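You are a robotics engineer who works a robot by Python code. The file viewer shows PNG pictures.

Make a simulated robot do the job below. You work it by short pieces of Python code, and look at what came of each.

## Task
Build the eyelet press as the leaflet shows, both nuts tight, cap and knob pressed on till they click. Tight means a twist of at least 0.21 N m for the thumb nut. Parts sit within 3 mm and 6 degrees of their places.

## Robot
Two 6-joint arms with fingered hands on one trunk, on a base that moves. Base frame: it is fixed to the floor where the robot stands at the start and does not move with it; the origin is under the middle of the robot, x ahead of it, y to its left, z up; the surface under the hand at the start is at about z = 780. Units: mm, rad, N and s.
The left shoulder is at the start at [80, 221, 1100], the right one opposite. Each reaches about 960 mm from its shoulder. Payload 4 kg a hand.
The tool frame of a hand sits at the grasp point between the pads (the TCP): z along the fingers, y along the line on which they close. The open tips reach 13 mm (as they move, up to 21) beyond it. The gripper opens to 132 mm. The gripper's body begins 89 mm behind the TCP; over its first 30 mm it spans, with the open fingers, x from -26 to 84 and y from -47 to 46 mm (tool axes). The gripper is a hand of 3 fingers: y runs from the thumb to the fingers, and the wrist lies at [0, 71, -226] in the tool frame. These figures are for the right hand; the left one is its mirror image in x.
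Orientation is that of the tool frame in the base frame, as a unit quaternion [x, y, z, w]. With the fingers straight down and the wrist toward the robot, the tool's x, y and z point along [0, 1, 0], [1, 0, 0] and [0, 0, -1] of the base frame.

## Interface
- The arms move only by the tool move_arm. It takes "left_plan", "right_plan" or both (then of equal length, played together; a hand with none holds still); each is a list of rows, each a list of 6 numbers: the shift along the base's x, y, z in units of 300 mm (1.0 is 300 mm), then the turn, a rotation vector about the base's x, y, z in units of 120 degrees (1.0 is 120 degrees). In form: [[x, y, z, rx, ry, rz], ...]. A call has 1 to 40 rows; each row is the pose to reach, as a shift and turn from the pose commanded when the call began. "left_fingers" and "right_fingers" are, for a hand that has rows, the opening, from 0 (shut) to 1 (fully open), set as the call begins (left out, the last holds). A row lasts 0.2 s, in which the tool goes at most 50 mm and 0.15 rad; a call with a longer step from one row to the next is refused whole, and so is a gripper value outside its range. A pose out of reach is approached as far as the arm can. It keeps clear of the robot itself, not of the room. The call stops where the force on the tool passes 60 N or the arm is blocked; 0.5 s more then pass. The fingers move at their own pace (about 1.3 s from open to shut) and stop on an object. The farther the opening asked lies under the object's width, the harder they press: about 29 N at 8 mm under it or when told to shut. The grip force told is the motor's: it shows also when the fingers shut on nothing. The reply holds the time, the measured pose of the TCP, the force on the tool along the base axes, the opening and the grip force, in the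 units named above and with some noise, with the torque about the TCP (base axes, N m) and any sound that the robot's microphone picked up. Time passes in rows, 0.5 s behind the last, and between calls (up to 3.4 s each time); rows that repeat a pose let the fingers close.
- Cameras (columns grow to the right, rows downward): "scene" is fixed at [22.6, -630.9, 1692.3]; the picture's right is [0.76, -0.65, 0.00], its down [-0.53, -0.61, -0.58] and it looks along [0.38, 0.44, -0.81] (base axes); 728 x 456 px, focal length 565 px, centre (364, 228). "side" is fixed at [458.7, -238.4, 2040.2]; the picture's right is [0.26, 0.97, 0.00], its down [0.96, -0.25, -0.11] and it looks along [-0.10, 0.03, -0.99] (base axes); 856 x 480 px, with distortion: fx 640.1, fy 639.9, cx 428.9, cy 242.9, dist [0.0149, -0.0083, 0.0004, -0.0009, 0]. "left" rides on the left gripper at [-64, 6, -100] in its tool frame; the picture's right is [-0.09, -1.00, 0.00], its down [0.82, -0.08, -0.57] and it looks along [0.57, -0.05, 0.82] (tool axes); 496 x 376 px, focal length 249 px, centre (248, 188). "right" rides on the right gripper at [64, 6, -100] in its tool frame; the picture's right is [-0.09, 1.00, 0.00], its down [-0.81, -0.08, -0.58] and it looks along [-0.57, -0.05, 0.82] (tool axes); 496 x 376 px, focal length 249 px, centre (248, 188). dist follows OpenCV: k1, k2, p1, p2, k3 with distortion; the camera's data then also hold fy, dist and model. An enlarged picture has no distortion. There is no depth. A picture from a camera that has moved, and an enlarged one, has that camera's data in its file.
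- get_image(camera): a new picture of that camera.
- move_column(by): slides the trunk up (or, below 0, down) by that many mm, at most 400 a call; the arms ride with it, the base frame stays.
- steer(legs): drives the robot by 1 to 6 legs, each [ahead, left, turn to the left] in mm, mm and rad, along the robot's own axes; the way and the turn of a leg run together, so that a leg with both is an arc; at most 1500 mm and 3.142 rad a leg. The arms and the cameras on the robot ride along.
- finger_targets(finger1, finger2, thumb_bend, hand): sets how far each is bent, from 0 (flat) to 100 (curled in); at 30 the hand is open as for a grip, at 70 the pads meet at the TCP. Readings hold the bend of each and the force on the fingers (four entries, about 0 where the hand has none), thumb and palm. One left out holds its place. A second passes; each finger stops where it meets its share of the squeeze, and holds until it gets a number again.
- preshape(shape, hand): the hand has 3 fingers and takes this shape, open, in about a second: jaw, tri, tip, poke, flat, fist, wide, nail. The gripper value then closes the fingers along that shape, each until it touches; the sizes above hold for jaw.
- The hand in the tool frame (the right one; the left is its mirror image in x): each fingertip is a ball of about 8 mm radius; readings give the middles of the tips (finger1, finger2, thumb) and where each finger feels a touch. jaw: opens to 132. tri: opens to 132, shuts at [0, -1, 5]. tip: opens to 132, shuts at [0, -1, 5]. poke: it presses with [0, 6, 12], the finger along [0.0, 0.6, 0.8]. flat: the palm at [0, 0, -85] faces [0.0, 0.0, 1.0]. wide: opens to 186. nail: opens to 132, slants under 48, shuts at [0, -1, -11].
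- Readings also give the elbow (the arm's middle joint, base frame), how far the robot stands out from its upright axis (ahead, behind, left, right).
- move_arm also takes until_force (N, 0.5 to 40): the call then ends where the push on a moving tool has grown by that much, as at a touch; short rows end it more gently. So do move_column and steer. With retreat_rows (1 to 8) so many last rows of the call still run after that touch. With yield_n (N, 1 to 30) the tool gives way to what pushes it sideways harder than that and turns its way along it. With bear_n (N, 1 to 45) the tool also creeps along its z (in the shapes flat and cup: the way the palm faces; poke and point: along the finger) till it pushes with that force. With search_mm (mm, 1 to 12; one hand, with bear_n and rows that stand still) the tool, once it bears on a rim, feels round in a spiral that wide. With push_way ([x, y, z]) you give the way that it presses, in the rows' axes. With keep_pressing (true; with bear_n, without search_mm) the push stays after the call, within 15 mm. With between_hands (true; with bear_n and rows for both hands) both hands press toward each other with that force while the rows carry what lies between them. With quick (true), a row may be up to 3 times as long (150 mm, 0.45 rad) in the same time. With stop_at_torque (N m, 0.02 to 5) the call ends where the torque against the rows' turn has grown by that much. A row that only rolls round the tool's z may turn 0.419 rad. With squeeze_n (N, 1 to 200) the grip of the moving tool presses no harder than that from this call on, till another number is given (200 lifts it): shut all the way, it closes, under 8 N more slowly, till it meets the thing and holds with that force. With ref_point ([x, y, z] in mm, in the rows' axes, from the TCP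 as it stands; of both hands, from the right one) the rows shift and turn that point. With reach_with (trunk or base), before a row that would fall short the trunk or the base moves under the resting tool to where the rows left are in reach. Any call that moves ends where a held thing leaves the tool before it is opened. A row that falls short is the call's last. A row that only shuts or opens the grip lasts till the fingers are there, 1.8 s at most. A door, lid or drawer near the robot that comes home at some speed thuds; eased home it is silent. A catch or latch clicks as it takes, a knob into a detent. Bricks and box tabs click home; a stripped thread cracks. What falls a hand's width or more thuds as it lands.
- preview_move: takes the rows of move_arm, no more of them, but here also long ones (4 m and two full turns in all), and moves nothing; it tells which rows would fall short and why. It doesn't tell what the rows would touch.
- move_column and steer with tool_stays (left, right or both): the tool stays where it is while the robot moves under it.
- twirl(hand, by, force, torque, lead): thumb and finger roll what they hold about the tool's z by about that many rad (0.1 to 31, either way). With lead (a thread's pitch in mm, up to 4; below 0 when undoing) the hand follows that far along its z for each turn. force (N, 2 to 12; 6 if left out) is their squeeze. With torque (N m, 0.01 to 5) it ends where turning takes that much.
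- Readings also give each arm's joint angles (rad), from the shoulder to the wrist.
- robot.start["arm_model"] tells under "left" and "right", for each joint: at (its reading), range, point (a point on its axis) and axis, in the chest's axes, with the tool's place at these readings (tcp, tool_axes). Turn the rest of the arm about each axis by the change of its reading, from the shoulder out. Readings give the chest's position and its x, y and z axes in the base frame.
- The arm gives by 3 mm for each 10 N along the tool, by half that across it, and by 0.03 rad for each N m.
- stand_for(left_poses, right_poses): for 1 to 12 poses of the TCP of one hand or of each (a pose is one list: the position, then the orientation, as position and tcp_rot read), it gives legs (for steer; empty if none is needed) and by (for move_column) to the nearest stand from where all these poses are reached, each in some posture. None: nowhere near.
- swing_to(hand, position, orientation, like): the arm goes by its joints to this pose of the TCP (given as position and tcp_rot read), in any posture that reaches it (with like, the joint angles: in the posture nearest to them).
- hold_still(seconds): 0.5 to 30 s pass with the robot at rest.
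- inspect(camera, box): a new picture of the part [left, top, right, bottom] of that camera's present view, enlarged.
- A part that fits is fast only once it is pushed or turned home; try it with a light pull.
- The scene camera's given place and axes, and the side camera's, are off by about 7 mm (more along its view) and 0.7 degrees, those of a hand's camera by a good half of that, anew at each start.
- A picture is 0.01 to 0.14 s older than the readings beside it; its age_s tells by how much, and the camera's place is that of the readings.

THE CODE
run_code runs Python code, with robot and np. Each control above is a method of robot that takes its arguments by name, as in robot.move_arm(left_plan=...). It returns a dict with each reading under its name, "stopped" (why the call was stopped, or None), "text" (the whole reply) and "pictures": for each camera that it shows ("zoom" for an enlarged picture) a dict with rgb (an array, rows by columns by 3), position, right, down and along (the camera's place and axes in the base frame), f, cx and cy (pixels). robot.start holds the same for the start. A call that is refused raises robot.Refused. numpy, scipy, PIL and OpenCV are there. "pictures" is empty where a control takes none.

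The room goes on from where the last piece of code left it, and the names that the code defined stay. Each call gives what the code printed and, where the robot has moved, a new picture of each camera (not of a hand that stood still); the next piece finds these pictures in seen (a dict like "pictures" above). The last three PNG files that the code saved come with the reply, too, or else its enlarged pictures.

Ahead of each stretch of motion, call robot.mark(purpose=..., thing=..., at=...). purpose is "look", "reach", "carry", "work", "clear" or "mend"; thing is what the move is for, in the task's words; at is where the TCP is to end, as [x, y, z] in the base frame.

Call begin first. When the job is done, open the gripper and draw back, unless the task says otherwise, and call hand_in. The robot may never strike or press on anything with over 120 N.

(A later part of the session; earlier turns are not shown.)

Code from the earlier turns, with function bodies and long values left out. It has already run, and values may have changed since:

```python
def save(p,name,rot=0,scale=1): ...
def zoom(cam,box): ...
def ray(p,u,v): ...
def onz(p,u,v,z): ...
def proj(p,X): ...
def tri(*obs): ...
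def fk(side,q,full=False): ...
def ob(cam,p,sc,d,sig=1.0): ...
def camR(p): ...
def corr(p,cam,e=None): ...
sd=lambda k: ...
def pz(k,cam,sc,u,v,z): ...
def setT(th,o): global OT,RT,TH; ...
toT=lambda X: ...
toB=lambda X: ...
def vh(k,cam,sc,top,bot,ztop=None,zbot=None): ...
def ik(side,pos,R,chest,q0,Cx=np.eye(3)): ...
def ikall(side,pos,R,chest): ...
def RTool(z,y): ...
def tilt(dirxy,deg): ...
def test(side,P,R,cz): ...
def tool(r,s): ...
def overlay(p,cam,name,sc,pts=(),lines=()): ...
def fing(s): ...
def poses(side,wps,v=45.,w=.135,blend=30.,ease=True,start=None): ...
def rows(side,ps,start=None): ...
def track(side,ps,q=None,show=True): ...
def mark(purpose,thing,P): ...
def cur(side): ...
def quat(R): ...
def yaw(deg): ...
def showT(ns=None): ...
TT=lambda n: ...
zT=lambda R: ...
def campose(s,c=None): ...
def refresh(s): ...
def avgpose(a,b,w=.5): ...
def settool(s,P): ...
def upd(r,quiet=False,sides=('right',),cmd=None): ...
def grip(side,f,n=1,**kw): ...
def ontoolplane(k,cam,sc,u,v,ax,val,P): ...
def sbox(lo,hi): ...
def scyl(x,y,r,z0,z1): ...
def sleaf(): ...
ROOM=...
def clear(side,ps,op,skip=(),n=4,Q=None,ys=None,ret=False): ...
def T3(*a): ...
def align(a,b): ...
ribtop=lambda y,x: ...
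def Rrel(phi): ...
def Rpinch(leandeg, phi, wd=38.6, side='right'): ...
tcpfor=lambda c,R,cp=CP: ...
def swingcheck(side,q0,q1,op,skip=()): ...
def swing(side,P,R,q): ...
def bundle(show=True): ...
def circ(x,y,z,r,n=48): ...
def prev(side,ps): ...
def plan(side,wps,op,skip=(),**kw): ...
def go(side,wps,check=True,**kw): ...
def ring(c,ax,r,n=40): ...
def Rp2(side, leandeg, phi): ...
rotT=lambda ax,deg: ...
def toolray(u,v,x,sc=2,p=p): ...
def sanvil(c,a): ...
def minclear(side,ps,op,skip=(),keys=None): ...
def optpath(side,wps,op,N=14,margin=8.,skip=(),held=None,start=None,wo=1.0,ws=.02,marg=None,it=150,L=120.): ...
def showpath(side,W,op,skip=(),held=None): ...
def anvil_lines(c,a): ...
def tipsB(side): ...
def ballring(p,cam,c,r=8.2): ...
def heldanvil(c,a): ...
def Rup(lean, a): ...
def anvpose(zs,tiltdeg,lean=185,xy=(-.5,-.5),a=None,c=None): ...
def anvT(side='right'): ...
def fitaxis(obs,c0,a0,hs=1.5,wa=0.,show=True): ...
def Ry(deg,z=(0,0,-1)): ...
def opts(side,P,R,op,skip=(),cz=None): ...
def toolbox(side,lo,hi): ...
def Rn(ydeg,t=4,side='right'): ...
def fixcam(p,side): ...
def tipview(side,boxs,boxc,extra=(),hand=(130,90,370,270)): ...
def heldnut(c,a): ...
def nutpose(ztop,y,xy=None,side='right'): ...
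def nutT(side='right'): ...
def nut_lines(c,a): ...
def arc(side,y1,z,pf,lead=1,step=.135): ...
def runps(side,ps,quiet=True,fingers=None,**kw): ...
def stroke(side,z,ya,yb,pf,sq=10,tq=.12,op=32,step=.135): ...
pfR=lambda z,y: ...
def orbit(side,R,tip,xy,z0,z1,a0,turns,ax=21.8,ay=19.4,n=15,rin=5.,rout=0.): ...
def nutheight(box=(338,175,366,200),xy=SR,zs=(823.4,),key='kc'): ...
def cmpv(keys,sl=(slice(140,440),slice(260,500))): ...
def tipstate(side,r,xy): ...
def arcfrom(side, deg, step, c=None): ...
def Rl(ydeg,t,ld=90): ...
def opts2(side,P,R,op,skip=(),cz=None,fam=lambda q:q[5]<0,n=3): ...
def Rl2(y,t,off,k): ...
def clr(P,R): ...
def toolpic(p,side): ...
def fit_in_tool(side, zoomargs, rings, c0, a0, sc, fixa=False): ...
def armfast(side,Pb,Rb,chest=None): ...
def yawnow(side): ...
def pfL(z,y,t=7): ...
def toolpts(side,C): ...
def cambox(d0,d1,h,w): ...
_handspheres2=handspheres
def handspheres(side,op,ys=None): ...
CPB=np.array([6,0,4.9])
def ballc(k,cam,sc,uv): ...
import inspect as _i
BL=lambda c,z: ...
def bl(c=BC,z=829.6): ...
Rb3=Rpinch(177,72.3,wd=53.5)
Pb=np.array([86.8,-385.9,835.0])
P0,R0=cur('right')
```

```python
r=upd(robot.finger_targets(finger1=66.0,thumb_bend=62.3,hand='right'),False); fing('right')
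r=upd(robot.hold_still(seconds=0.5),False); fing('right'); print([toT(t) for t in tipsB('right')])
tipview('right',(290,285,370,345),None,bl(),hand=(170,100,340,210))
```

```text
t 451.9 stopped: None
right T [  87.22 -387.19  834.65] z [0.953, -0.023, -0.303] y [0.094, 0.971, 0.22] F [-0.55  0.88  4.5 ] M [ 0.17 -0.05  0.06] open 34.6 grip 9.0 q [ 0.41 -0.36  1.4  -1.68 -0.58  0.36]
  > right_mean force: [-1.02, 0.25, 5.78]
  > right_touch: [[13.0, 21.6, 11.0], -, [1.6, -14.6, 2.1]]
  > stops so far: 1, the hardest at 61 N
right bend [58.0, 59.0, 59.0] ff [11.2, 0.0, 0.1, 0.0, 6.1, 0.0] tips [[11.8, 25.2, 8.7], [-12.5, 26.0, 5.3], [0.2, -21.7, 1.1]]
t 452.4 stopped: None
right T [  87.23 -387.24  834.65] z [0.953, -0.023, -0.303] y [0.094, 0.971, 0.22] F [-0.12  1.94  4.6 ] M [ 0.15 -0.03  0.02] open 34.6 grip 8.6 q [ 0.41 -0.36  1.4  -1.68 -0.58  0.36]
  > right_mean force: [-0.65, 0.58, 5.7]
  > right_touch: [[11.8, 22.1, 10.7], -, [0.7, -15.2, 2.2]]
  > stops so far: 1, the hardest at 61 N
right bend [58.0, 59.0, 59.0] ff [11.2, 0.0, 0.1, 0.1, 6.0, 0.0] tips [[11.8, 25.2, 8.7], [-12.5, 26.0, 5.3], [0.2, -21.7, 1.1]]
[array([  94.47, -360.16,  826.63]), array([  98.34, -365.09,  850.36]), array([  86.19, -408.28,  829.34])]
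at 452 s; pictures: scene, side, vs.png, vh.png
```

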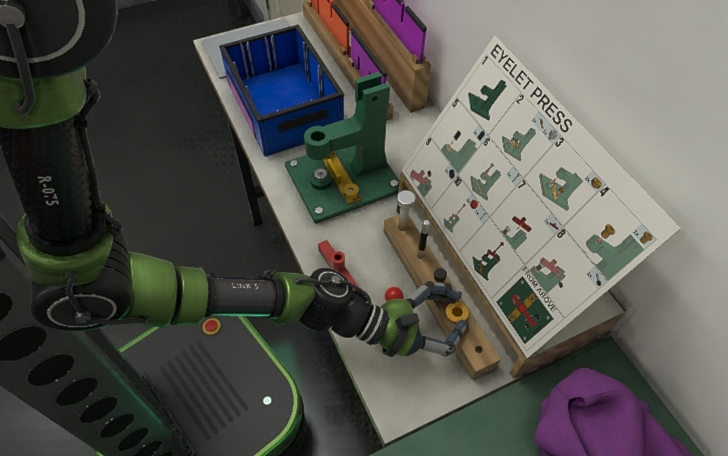

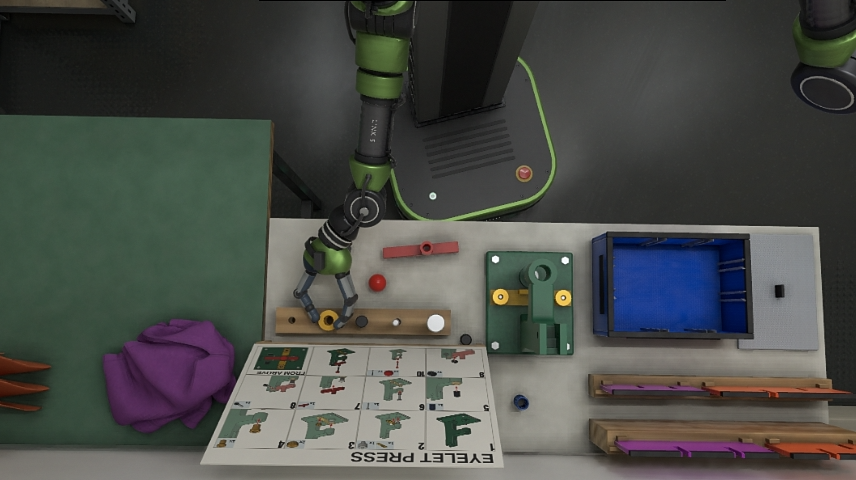

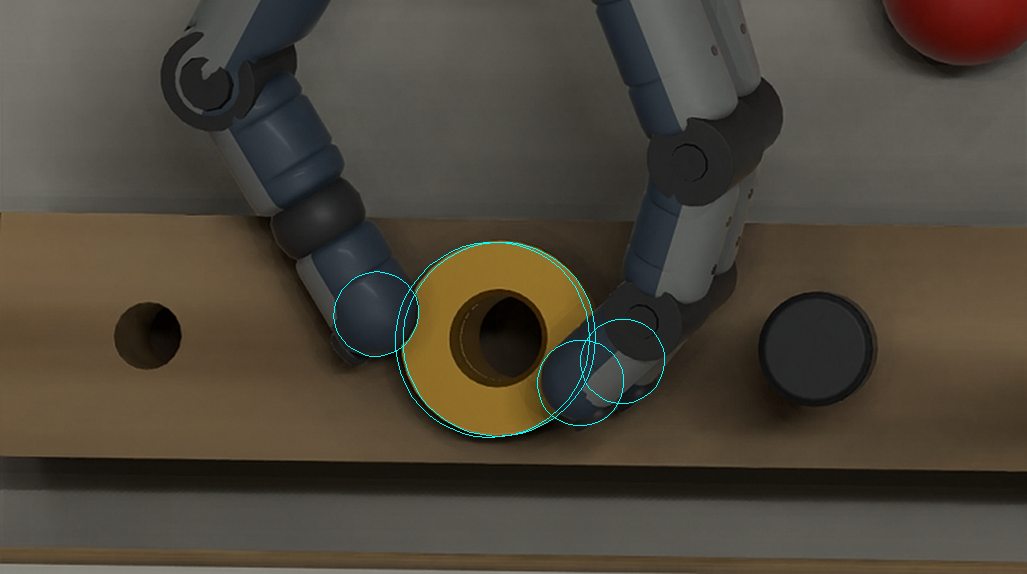

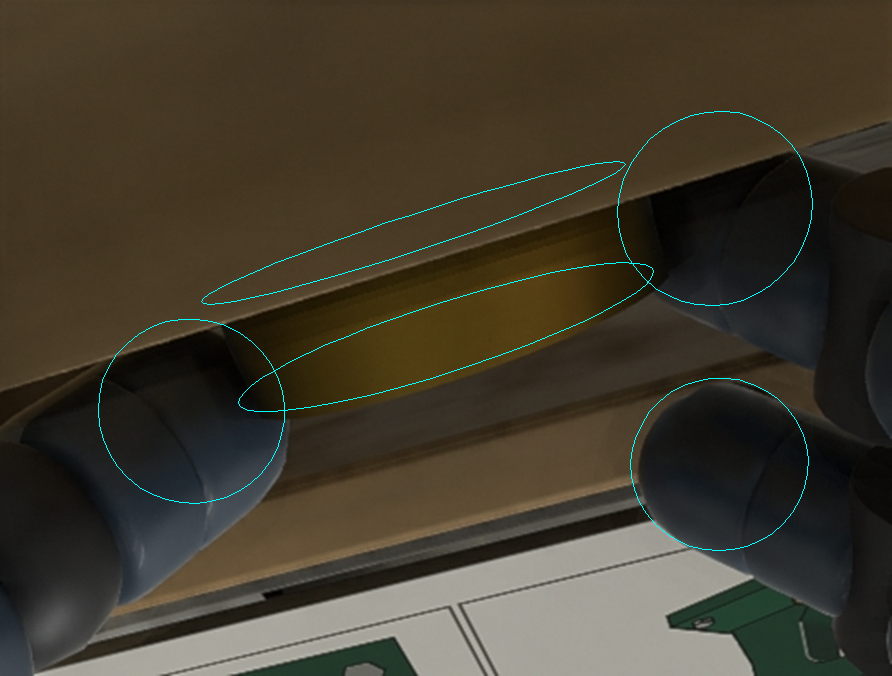

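```python
P0,R0=cur('right'); f1=toT(tipsB('right')[0]); print(P0)
D=rotT([1,0,0],2.4)@rotT([0,1,0],0.9); DT=RT.T@D@RT
P1=f1+DT@(P0-f1)+[0.3,-0.8,-6.0]; R1=D@R0
print(P1,RT.T@R1[:,1],RT.T@R1[:,2])
r=go('right',[(P1,R1)],v=1.5,w=0.015,blend=1,ease=False,hold=2)
fing('right'); print([toT(t) for t in tipsB('right')])
tipview('right',(290,285,370,345),None,bl(),hand=(170,100,340,210))
```

```text
[  87.23 -387.24  834.65]
[  87.66 -388.35  827.62] [0.1  0.96 0.26] [ 0.95 -0.01 -0.32]
t 453.6 stopped: stopped in row 5 (right hand): the held thing left the tool; the commanded pose is now the measured one
right T [  85.21 -388.    835.33] z [0.953, -0.021, -0.303] y [0.096, 0.967, 0.235] F [-7.44  0.65  8.7 ] M [-0.2  -0.01 -0.02] open 33.3 grip 14.1 q [ 0.42 -0.36  1.41 -1.66 -0.56  0.35]
  > right_touch: [[9.3, 21.3, 8.5], -, [3.0, -18.5, 11.9]]
  > right joints allow a turn about the tool's z of: [4.712, -1.047]
  > stops so far: 1, the hardest at 61 N
  > stopped in row 5 (right hand): the held thing left the tool; the commanded pose is now the measured one
right bend [58.0, 59.0, 67.0] ff [9.2, 0.0, 0.1, 0.1, 18.9, 0.0] tips [[11.7, 26.3, 9.4], [-12.5, 26.0, 5.3], [0.5, -21.2, 8.6]]
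[array([  93.33, -359.8 ,  827.86]), array([  96.36, -366.13,  851.38]), array([  91.22, -408.56,  827.28])]
at 454 s; pictures: scene, side, vs.png, vh.png
```

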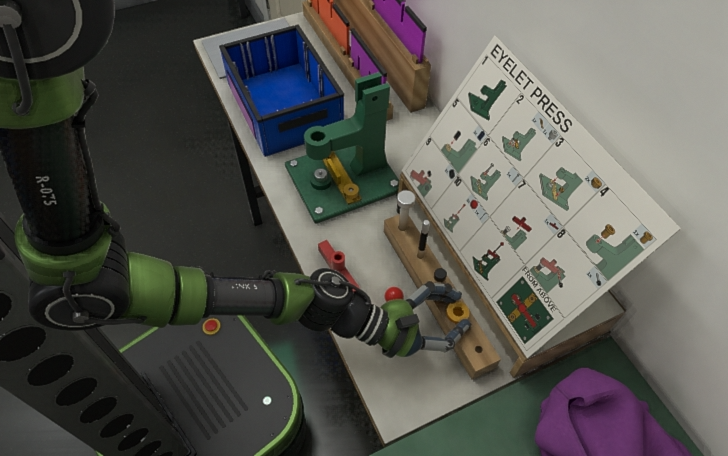

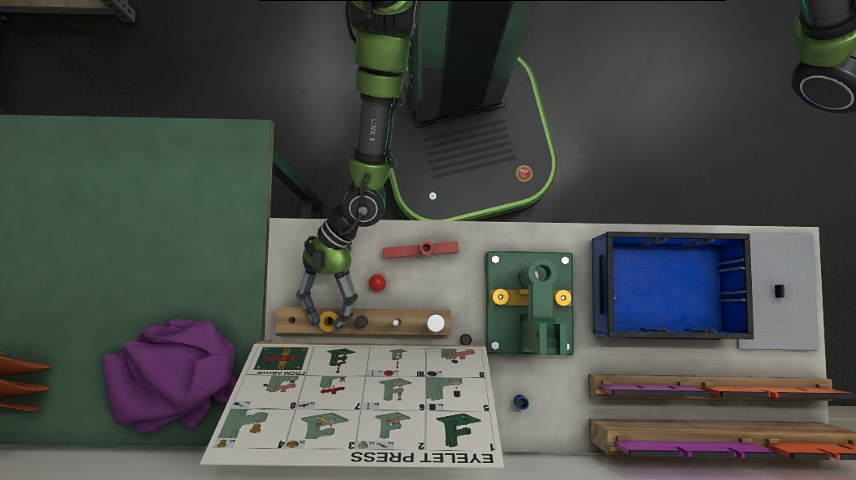

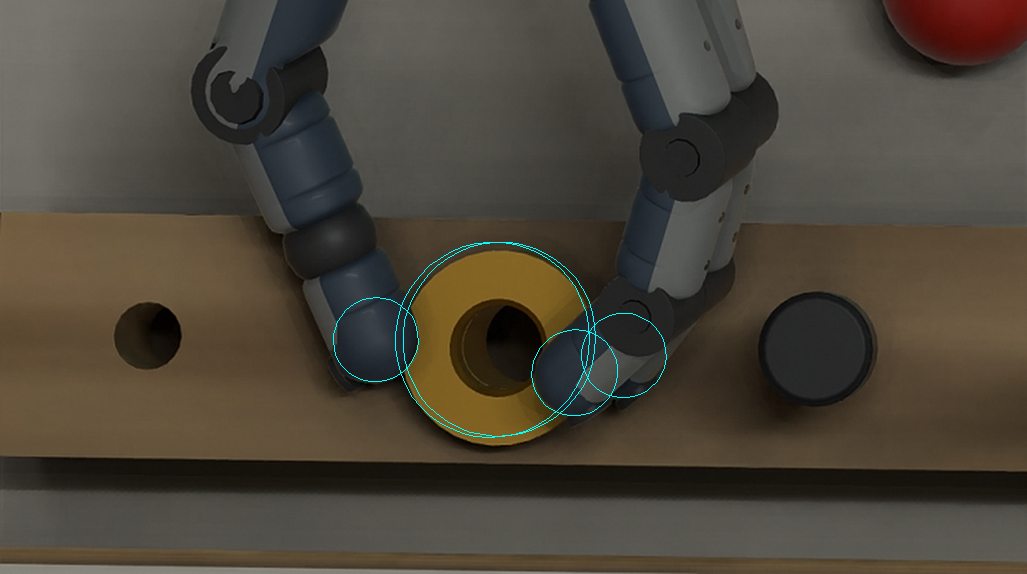

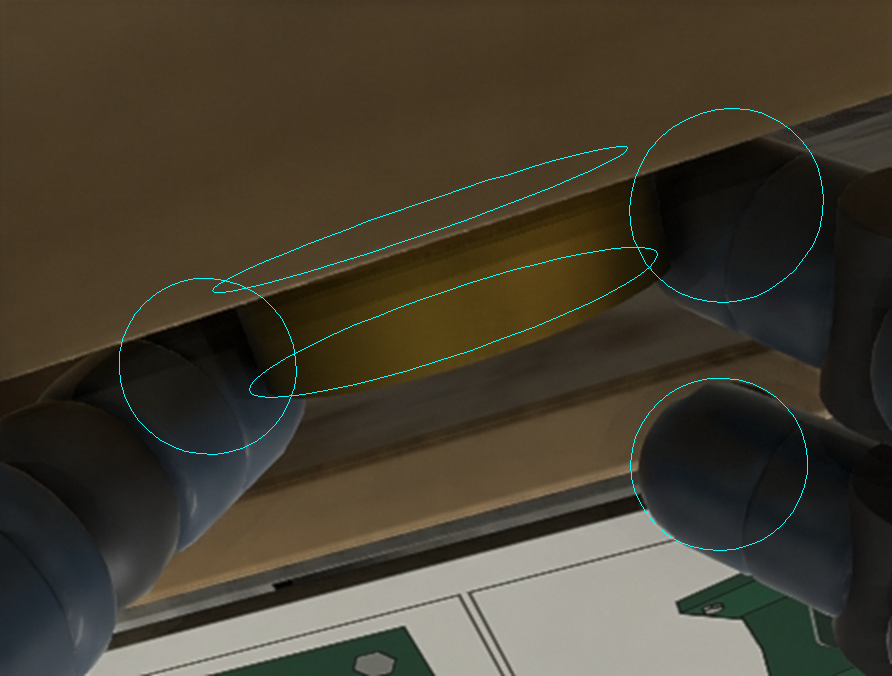

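```python
P0,R0=cur('right'); print(P0)
mark('carry','bush',P0+[0,0,60])
r=go('right',[(P0+[-3.2,0.3,2.5],R0)],v=1.4,w=0.015,blend=1,ease=False,hold=2)
fing('right'); print([toT(t) for t in tipsB('right')])
tipview('right',(290,285,370,345),None,bl(),hand=(170,100,340,210))
```

```text
[  85.21 -388.    835.33]
t 454.6 stopped: stopped in row 3 (right hand): the held thing left the tool; the commanded pose is now the measured one
right T [  87.4  -383.76  834.66] z [0.953, -0.013, -0.303] y [0.089, 0.968, 0.236] F [0.2  4.93 1.2 ] M [ 0.11 -0.01  0.03] open 34.8 grip 4.0 q [ 0.41 -0.36  1.41 -1.66 -0.56  0.36]
  > right_touch: [[10.5, 16.1, 8.4], -, [2.5, -19.5, 1.9]]
  > right joints allow a turn about the tool's z of: [4.712, -1.047]
  > stops so far: 1, the hardest at 61 N
  > stopped in row 3 (right hand): the held thing left the tool; the commanded pose is now the measured one
right bend [61.0, 59.0, 56.0] ff [6.5, 0.0, 0.0, 0.0, 2.3, 0.0] tips [[13.0, 22.5, 8.8], [-12.5, 26.0, 5.3], [-0.3, -26.6, 0.9]]
[array([  94.01, -358.83,  825.3 ]), array([  98.38, -361.82,  850.73]), array([  85.99, -409.59,  828.39])]
at 455 s; pictures: scene, side, vs.png, vh.png
```

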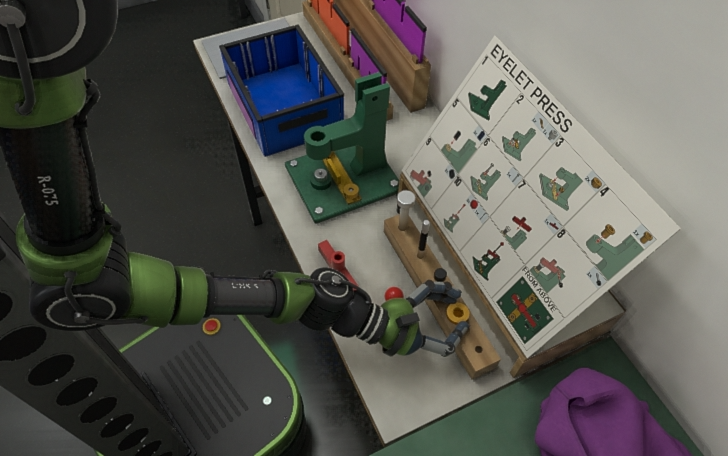

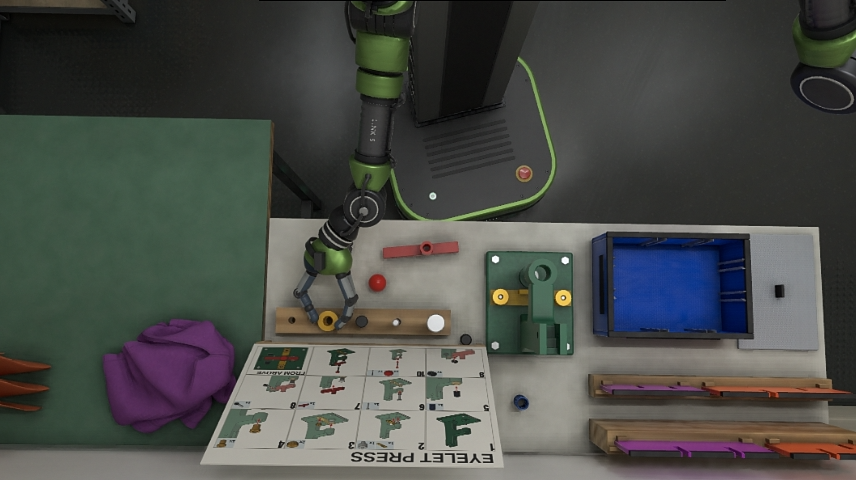

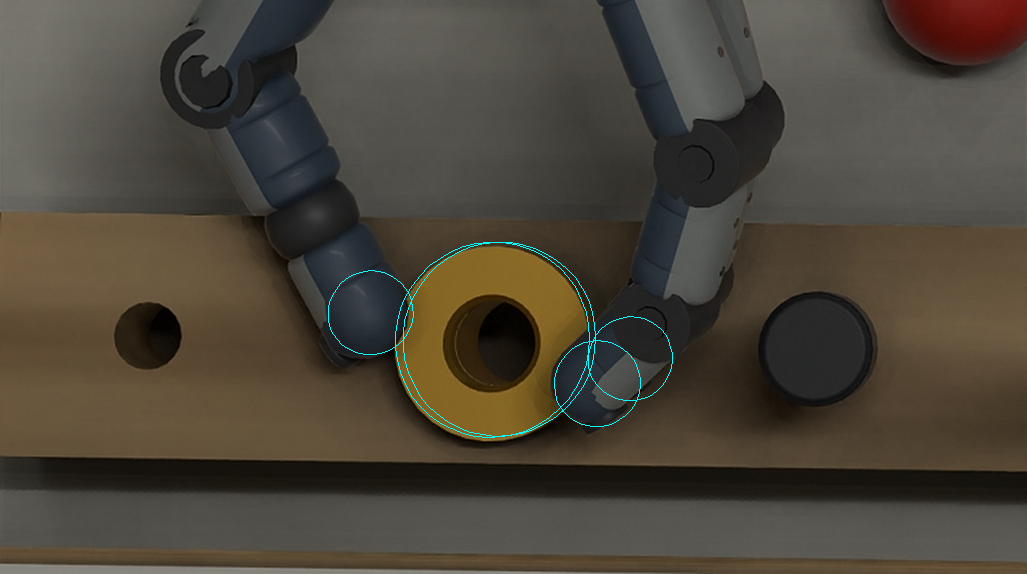

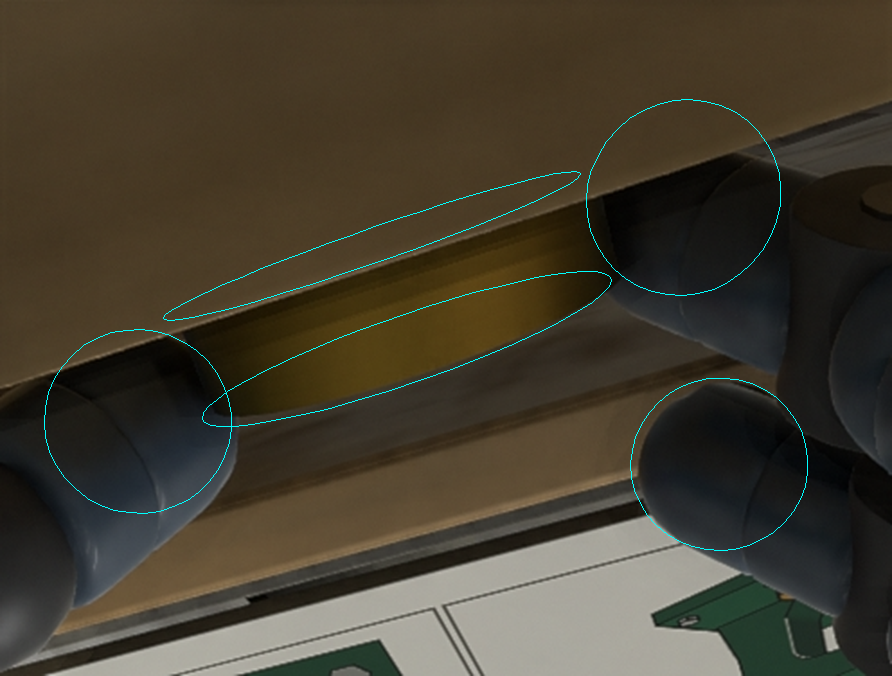

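```python
for i in range(4):
    r=upd(robot.hold_still(seconds=0.5),True)
    print(r['t'],r['stopped'],'F',RT.T@np.array(r['right_mean force']),r['right_bend'],r['right_finger forces'],r['right_fingertips'],r.get('right_touch'))
print(cur('right')[0])
tipview('right',(290,285,370,345),None,bl(),hand=(170,100,340,210))
```

```text
455.1 None F [-0.07  3.73  0.82] [61.0, 59.0, 55.0] [6.5, 0.0, 0.0, 0.0, 2.4, 0.0] [[13.0, 22.5, 8.8], [-12.5, 26.0, 5.3], [-0.3, -26.6, 0.9]] [[10.9, 15.8, 8.8], None, [2.2, -18.9, 0.8]]
455.6 None F [-0.51  3.4   0.84] [61.0, 59.0, 55.0] [6.3, 0.2, 0.0, 0.0, 2.5, 0.1] [[13.0, 22.5, 8.8], [-12.5, 26.0, 5.3], [-0.3, -26.6, 0.9]] [[11.1, 15.6, 7.5], None, [2.1, -18.9, 1.3]]
456.1 None F [-0.29  3.66  1.1 ] [61.0, 59.0, 55.0] [6.3, 0.1, 0.1, 0.0, 2.5, 0.0] [[13.0, 22.5, 8.8], [-12.5, 26.0, 5.3], [-0.3, -26.6, 0.9]] [[11.3, 16.1, 8.5], None, [1.8, -19.7, 0.5]]
456.6 None F [-0.28  3.38  0.78] [61.0, 59.0, 55.0] [6.2, 0.1, 0.0, 0.0, 2.5, 0.1] [[13.0, 22.5, 8.8], [-12.5, 26.0, 5.3], [-0.3, -26.6, 0.9]] [[11.1, 15.7, 9.1], None, [2.5, -20.0, 0.6]]
[  87.59 -383.63  834.65]
at 457 s; pictures: scene, side, vs.png, vh.png
```

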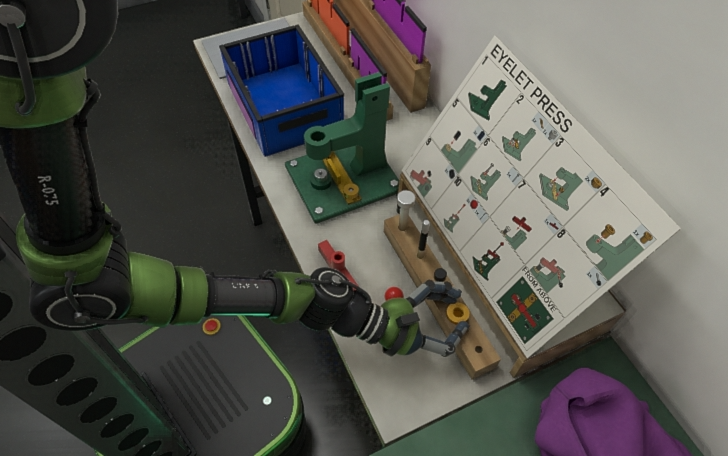

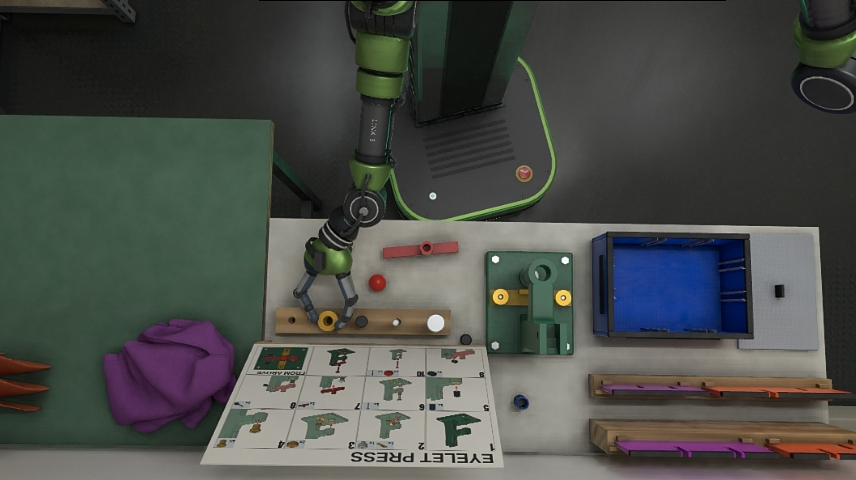

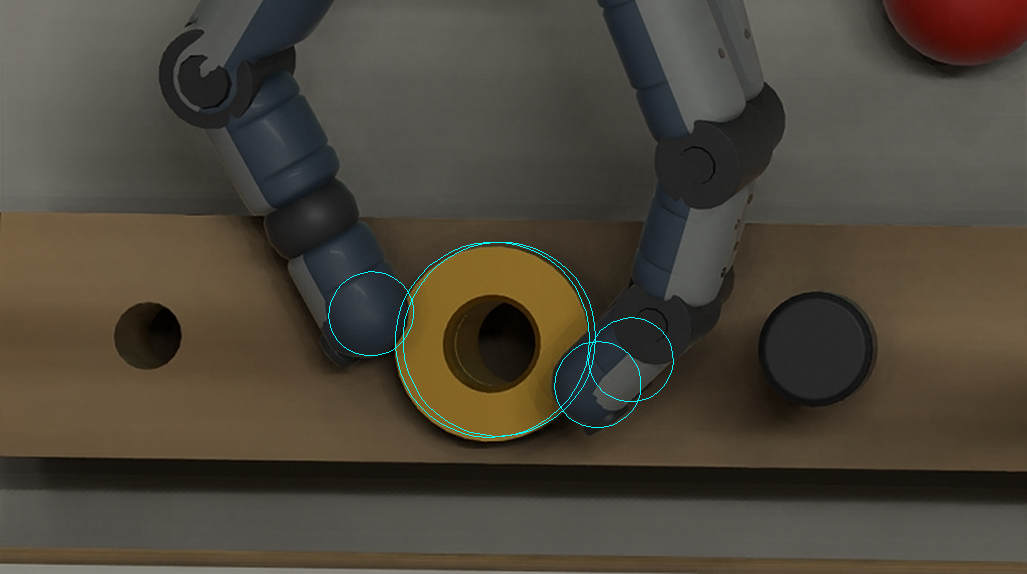

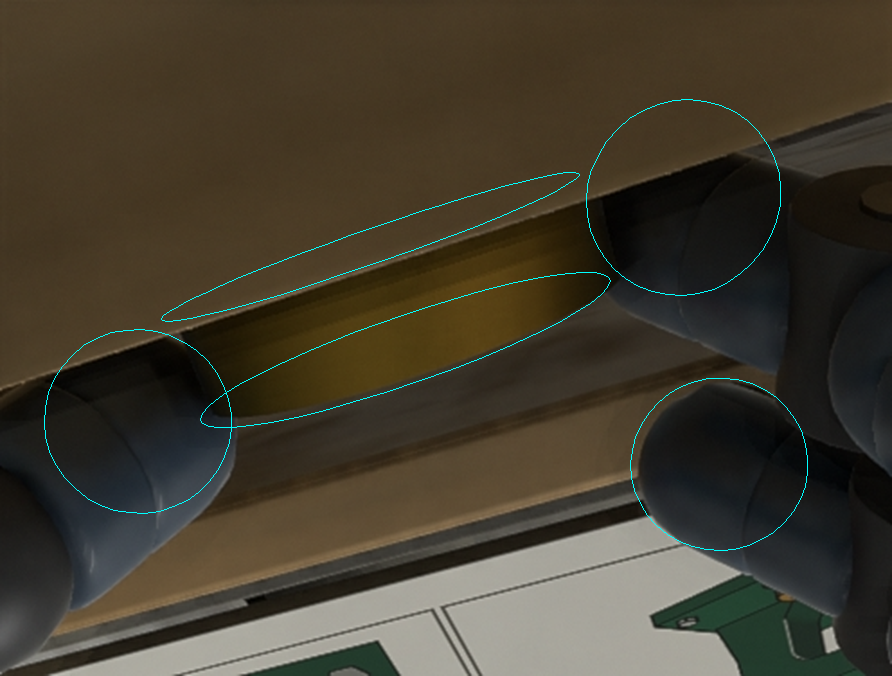

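```python
Rb4=Rpinch(177,72.3,wd=50.5); print(RT.T@Rb4[:,1],RT.T@Rb4[:,2])
mark('mend','bush',[86.9,-386,834.5])
P0,R0=cur('right')
r=go('right',[(np.array([87.1,-386.2,834.8]),Rb4),(np.array([87.1,-386.9,831.3]),Rb4)],v=1.0,w=.02,blend=1,ease=False,fingers=39/132,hold=1)
fing('right'); print([toT(t) for t in tipsB('right')])
tipview('right',(290,285,370,345),None,bl(),hand=(170,100,340,210))
```

```text
[0.1  0.97 0.23] [ 0.95 -0.03 -0.3 ]
t 458.3 stopped: None
right T [  87.19 -387.75  834.49] z [0.954, -0.03, -0.299] y [0.1, 0.97, 0.22] F [-1.18  0.51  6.2 ] M [-0.17 -0.02 -0.06] open 37.5 grip 0.2 q [ 0.4  -0.35  1.39 -1.68 -0.59  0.38]
  > right_touch: [[12.9, 20.1, 9.6], -, [5.8, -29.6, 8.9]]
  > right joints allow a turn about the tool's z of: [4.538, -1.047]
  > stops so far: 1, the hardest at 61 N
right bend [59.0, 58.0, 54.0] ff [2.0, 0.1, 0.1, 0.0, 5.6, 0.1] tips [[12.3, 25.3, 8.6], [-12.0, 27.5, 4.9], [0.4, -27.7, 1.1]]
[array([  94.43, -360.51,  826.05]), array([  98.02, -364.08,  850.21]), array([  85.36, -414.57,  827.7 ])]
at 458 s; pictures: scene, side, vs.png, vh.png
```

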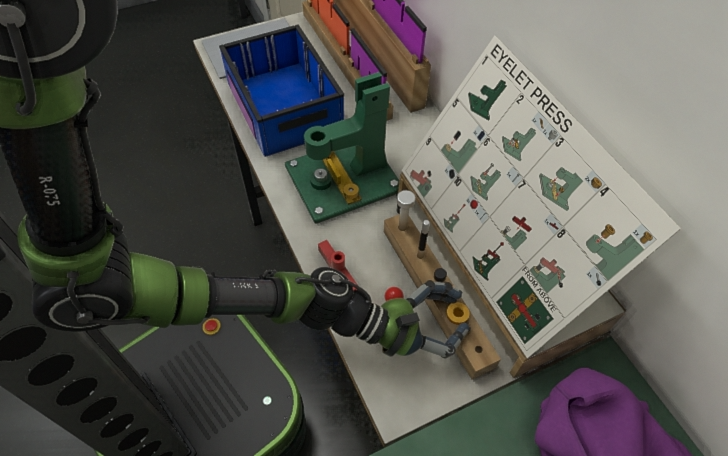

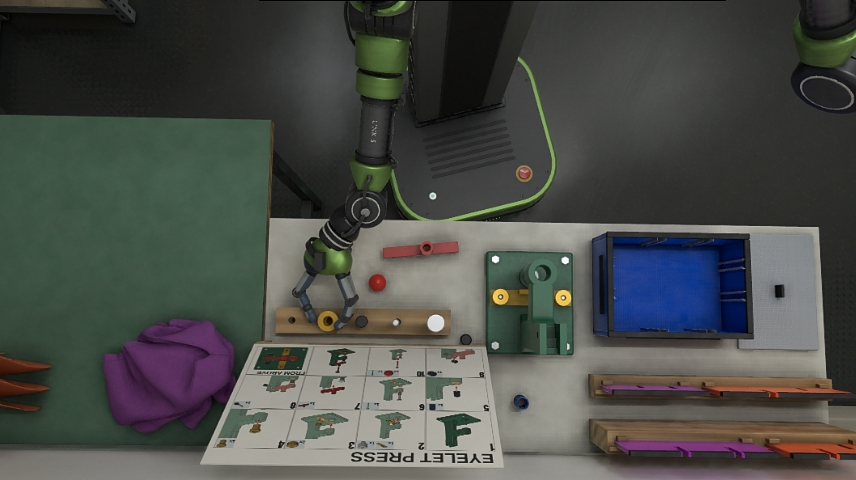

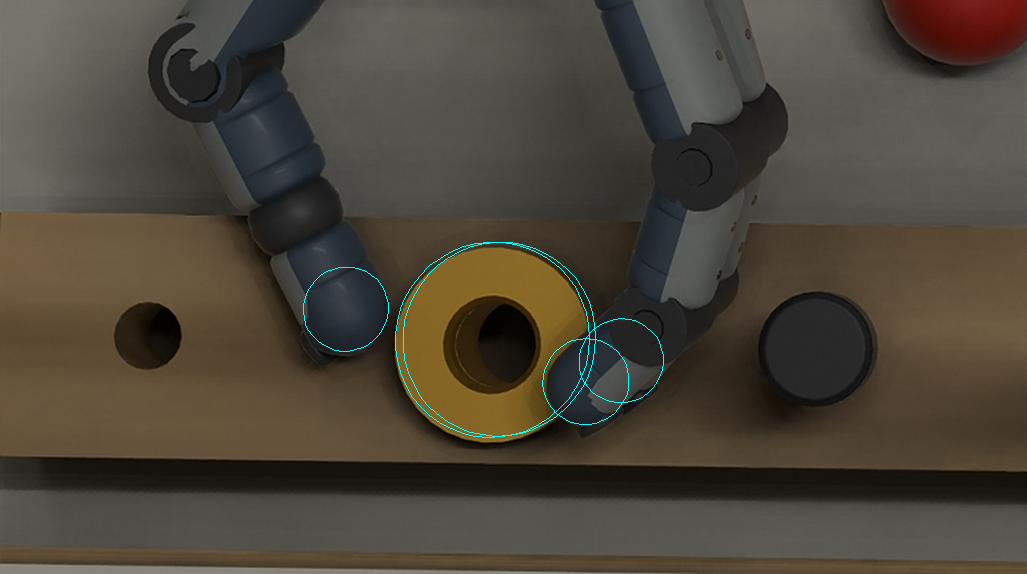

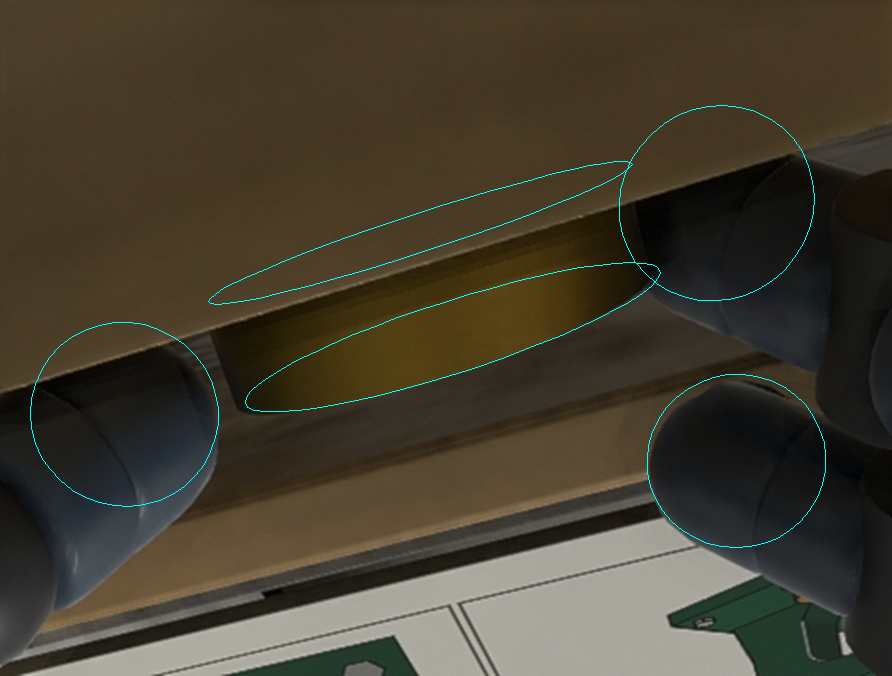

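```python
P0,R0=cur('right')
r=go('right',[(P0+[0.3,0.8,-1.0],R0)],v=0.5,w=.02,blend=1,ease=False,fingers=0,hold=6,squeeze_n=10)
fing('right'); print([toT(t) for t in tipsB('right')])
tipview('right',(290,285,370,345),None,bl(),hand=(170,100,340,210))
```

```text
t 460.4 stopped: None
right T [  89.4  -389.21  833.36] z [0.954, -0.033, -0.297] y [0.102, 0.97, 0.219] F [-1.38 -3.28  7.7 ] M [-0.12 -0.03  0.02] open 24.2 grip 9.8 q [ 0.4  -0.35  1.38 -1.69 -0.59  0.39]
  > right_mean force: [-1.46, -0.09, 8.62]
  > right_touch: [[11.0, 21.3, 6.2], -, [4.3, -18.6, 6.7]]
  > right joints allow a turn about the tool's z of: [4.712, -1.047]
  > stops so far: 1, the hardest at 61 N
right bend [59.0, 73.0, 61.0] ff [7.1, 0.1, 0.1, 0.0, 12.2, 0.0] tips [[11.8, 25.1, 6.5], [-12.2, 1.5, 1.8], [0.1, -21.6, 3.1]]
[array([  93.55, -360.76,  826.05]), array([  93.48, -389.26,  844.57]), array([  88.92, -408.77,  827.69])]
at 460 s; pictures: scene, right, side, vs.png, vh.png
```

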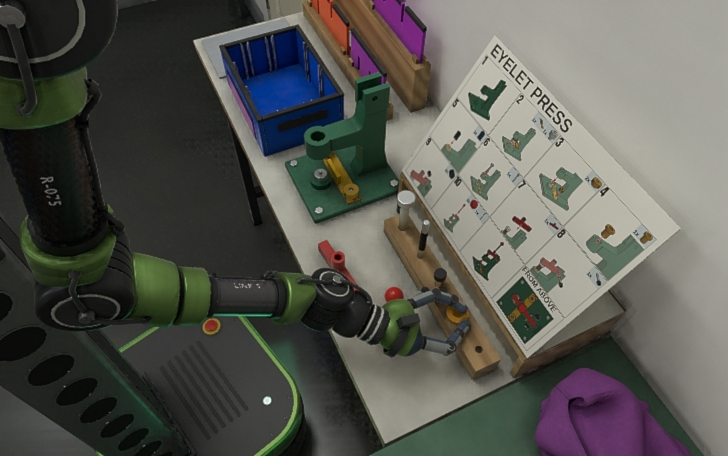

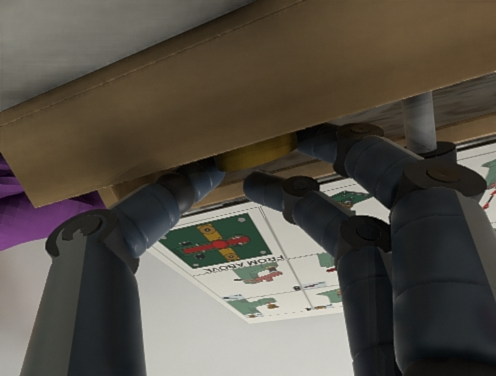

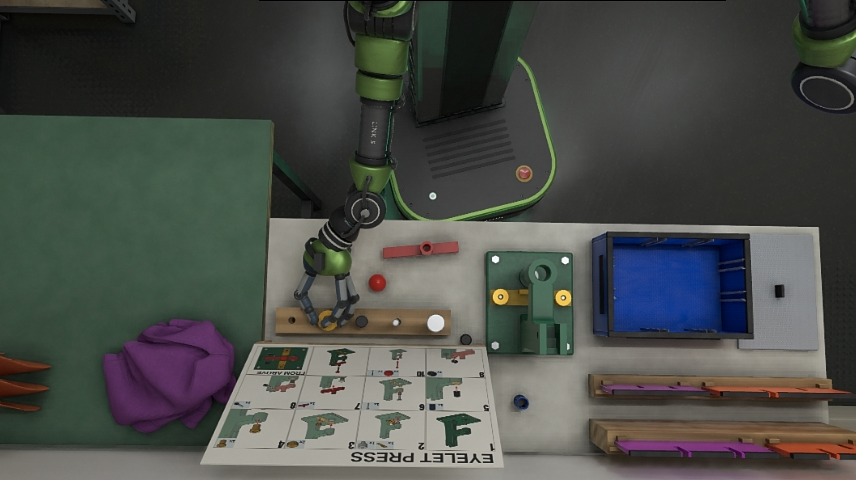

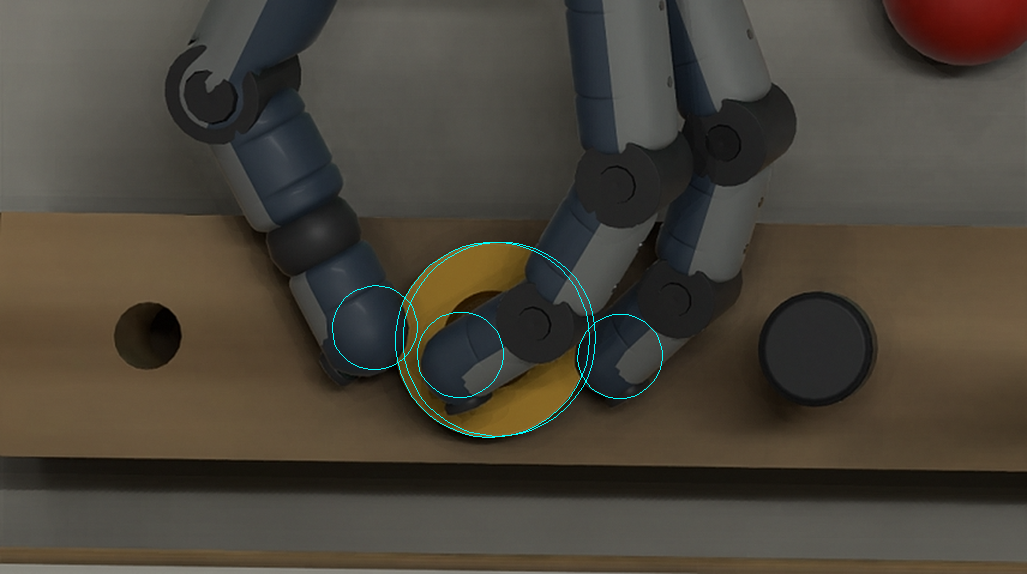

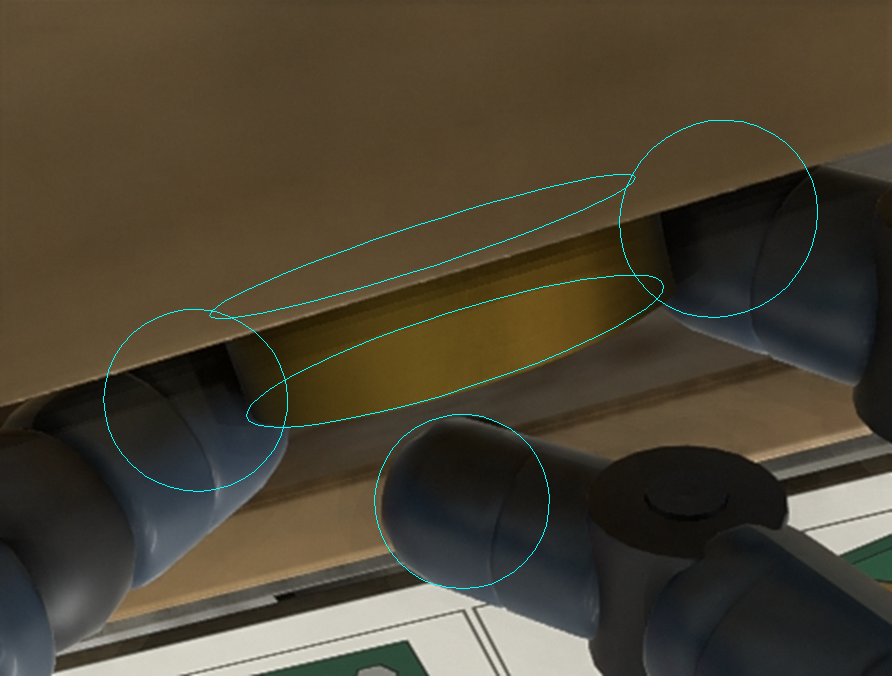

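```python
P0,R0=cur('right'); print(P0)
mark('carry','bush',P0+[0,0,60])
r=go('right',[(P0+[-0.9,0.5,4.5],R0),(P0+[-1.0,0.6,8.5],R0)],v=1.5,w=0.015,blend=1,ease=False,hold=2)
fing('right'); print([toT(t) for t in tipsB('right')])
tipview('right',(290,285,370,345),(420,275,490,345),bl(),hand=(170,100,340,210))
```

```text
[  88.16 -387.74  833.44]
t 462.3 stopped: None
right T [  86.98 -387.83  838.89] z [0.953, -0.029, -0.303] y [0.1, 0.969, 0.224] F [-0.15  0.17 -2.2 ] M [-0.03 -0.05  0.03] open 22.7 grip 4.7 q [ 0.4  -0.36  1.42 -1.65 -0.58  0.34]
  > right_mean force: [-0.39, -0.07, -1.53]
  > right_touch: [[9.8, 19.6, 5.6], -, [3.0, -15.9, 4.1]]
  > right joints allow a turn about the tool's z of: [4.712, -1.047]
  > stops so far: 1, the hardest at 61 N
right bend [59.0, 72.0, 61.0] ff [3.3, 0.0, 0.0, 0.0, 3.3, 0.1] tips [[11.8, 25.1, 6.5], [-12.4, 3.1, 3.8], [0.4, -23.2, 4.5]]
[array([  92.31, -360.81,  831.62]), array([  94.47, -387.96,  849.92]), array([  88.83, -410.36,  831.96])]
at 462 s; pictures: scene, right, side, vs.png, vc.png, vh.png
```

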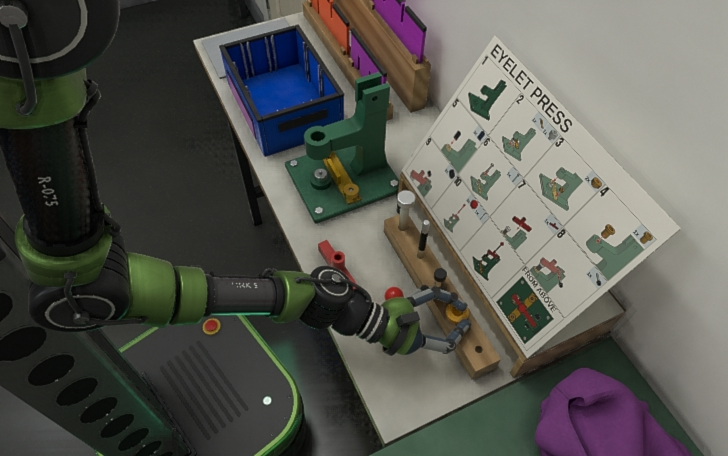

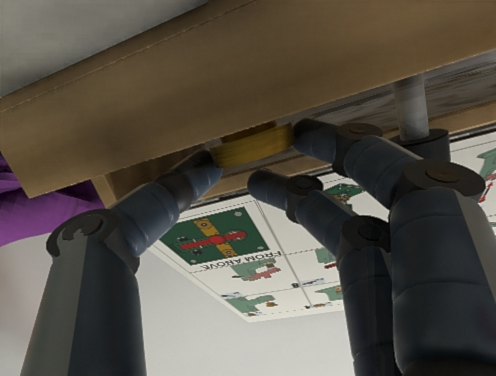

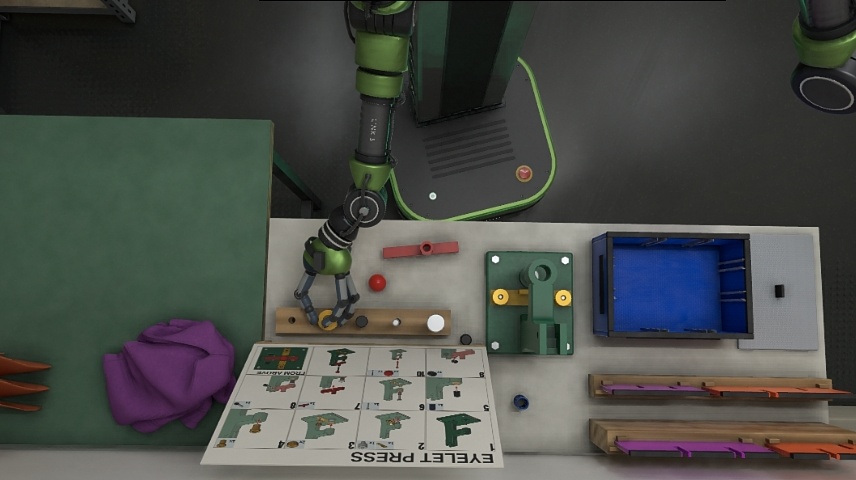

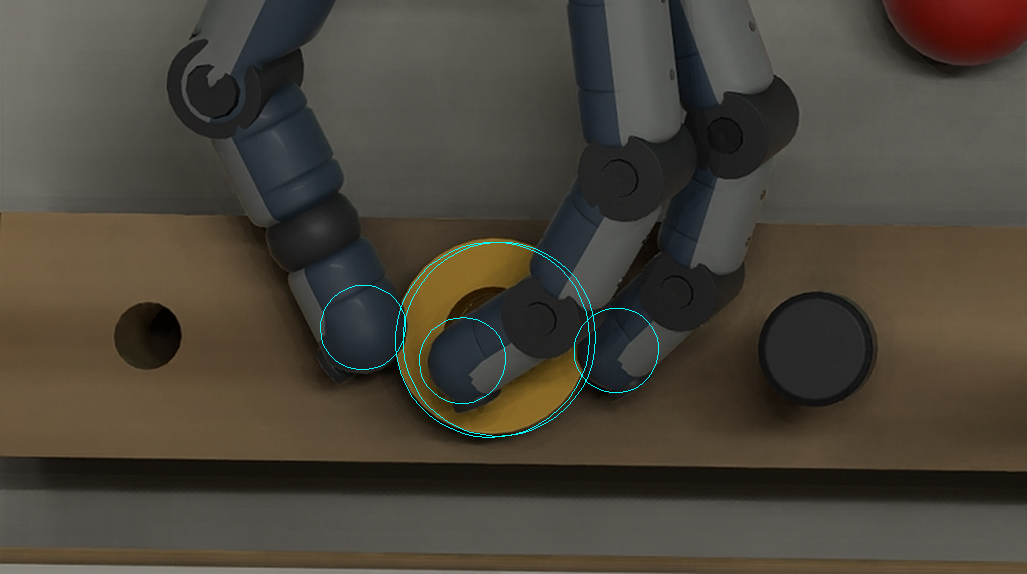

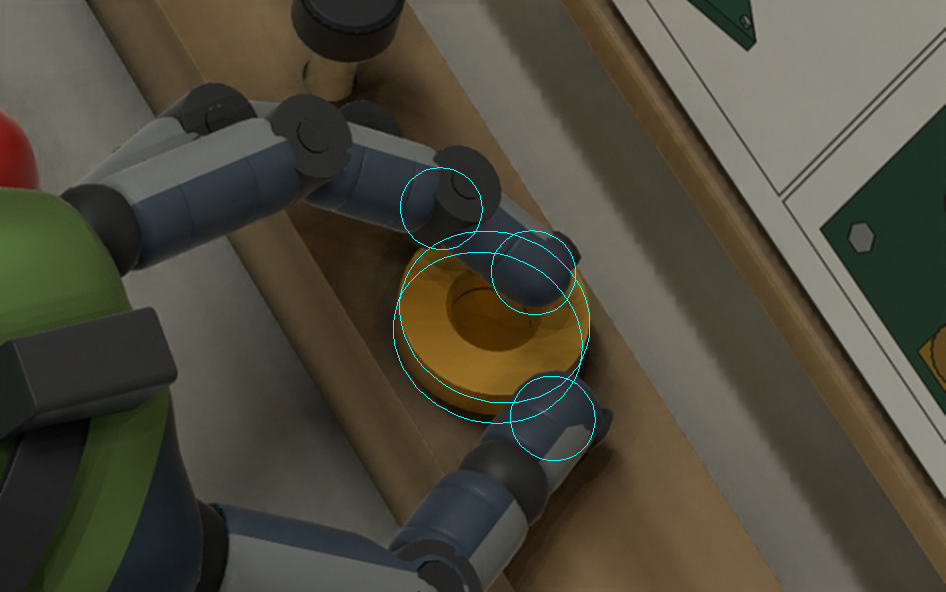

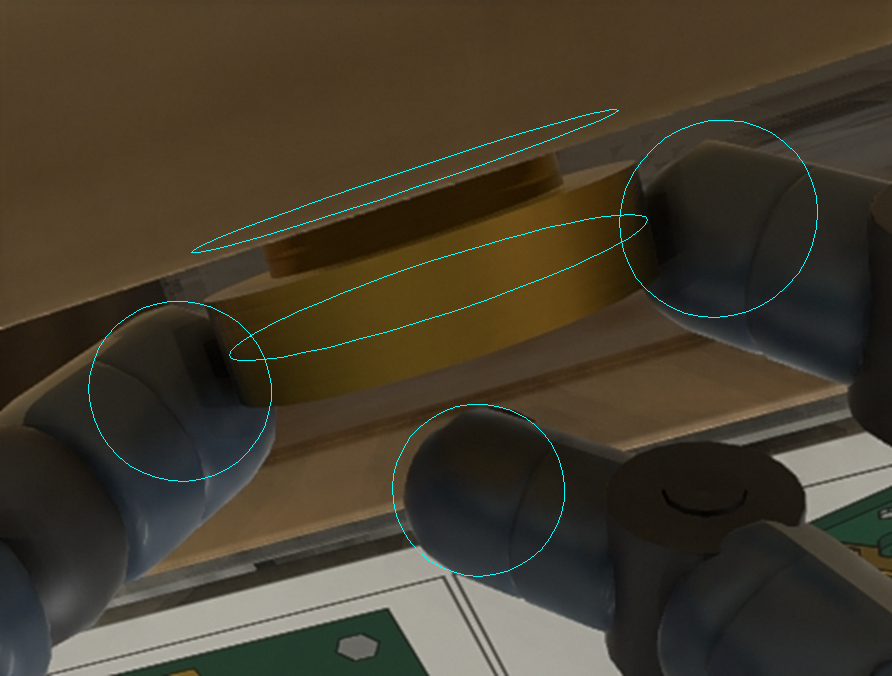

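```python
r=grip('right',0,n=4,squeeze_n=20)
print([toT(t) for t in tipsB('right')])
tipview('right',(290,285,370,345),None,bl(),hand=(170,100,340,210))
```

```text
t 463.2 stopped: None
right T [  87.04 -387.66  839.36] z [0.953, -0.029, -0.303] y [0.1, 0.969, 0.224] F [ 0.67  0.19 -0.5 ] M [-0.01 -0.01  0.  ] open 23.1 grip 8.8 q [ 0.4  -0.36  1.42 -1.65 -0.59  0.34]
  > right_mean force: [0.11, -0.05, -1.54]
  > right_touch: [[10.3, 21.5, 5.1], -, [1.5, -15.5, 3.0]]
  > right joints allow a turn about the tool's z of: [4.712, -1.047]
  > stops so far: 1, the hardest at 61 N
right bend [59.0, 73.0, 61.0] ff [6.6, 0.1, 0.0, 0.0, 6.5, 0.0] tips [[11.8, 25.1, 6.5], [-12.1, 1.3, 2.1], [0.4, -21.6, 3.6]]
[array([  92.33, -360.75,  831.78]), array([  92.61, -389.52,  849.92]), array([  88.15, -408.72,  832.76])]
at 463 s; pictures: scene, side, vs.png, vh.png
```

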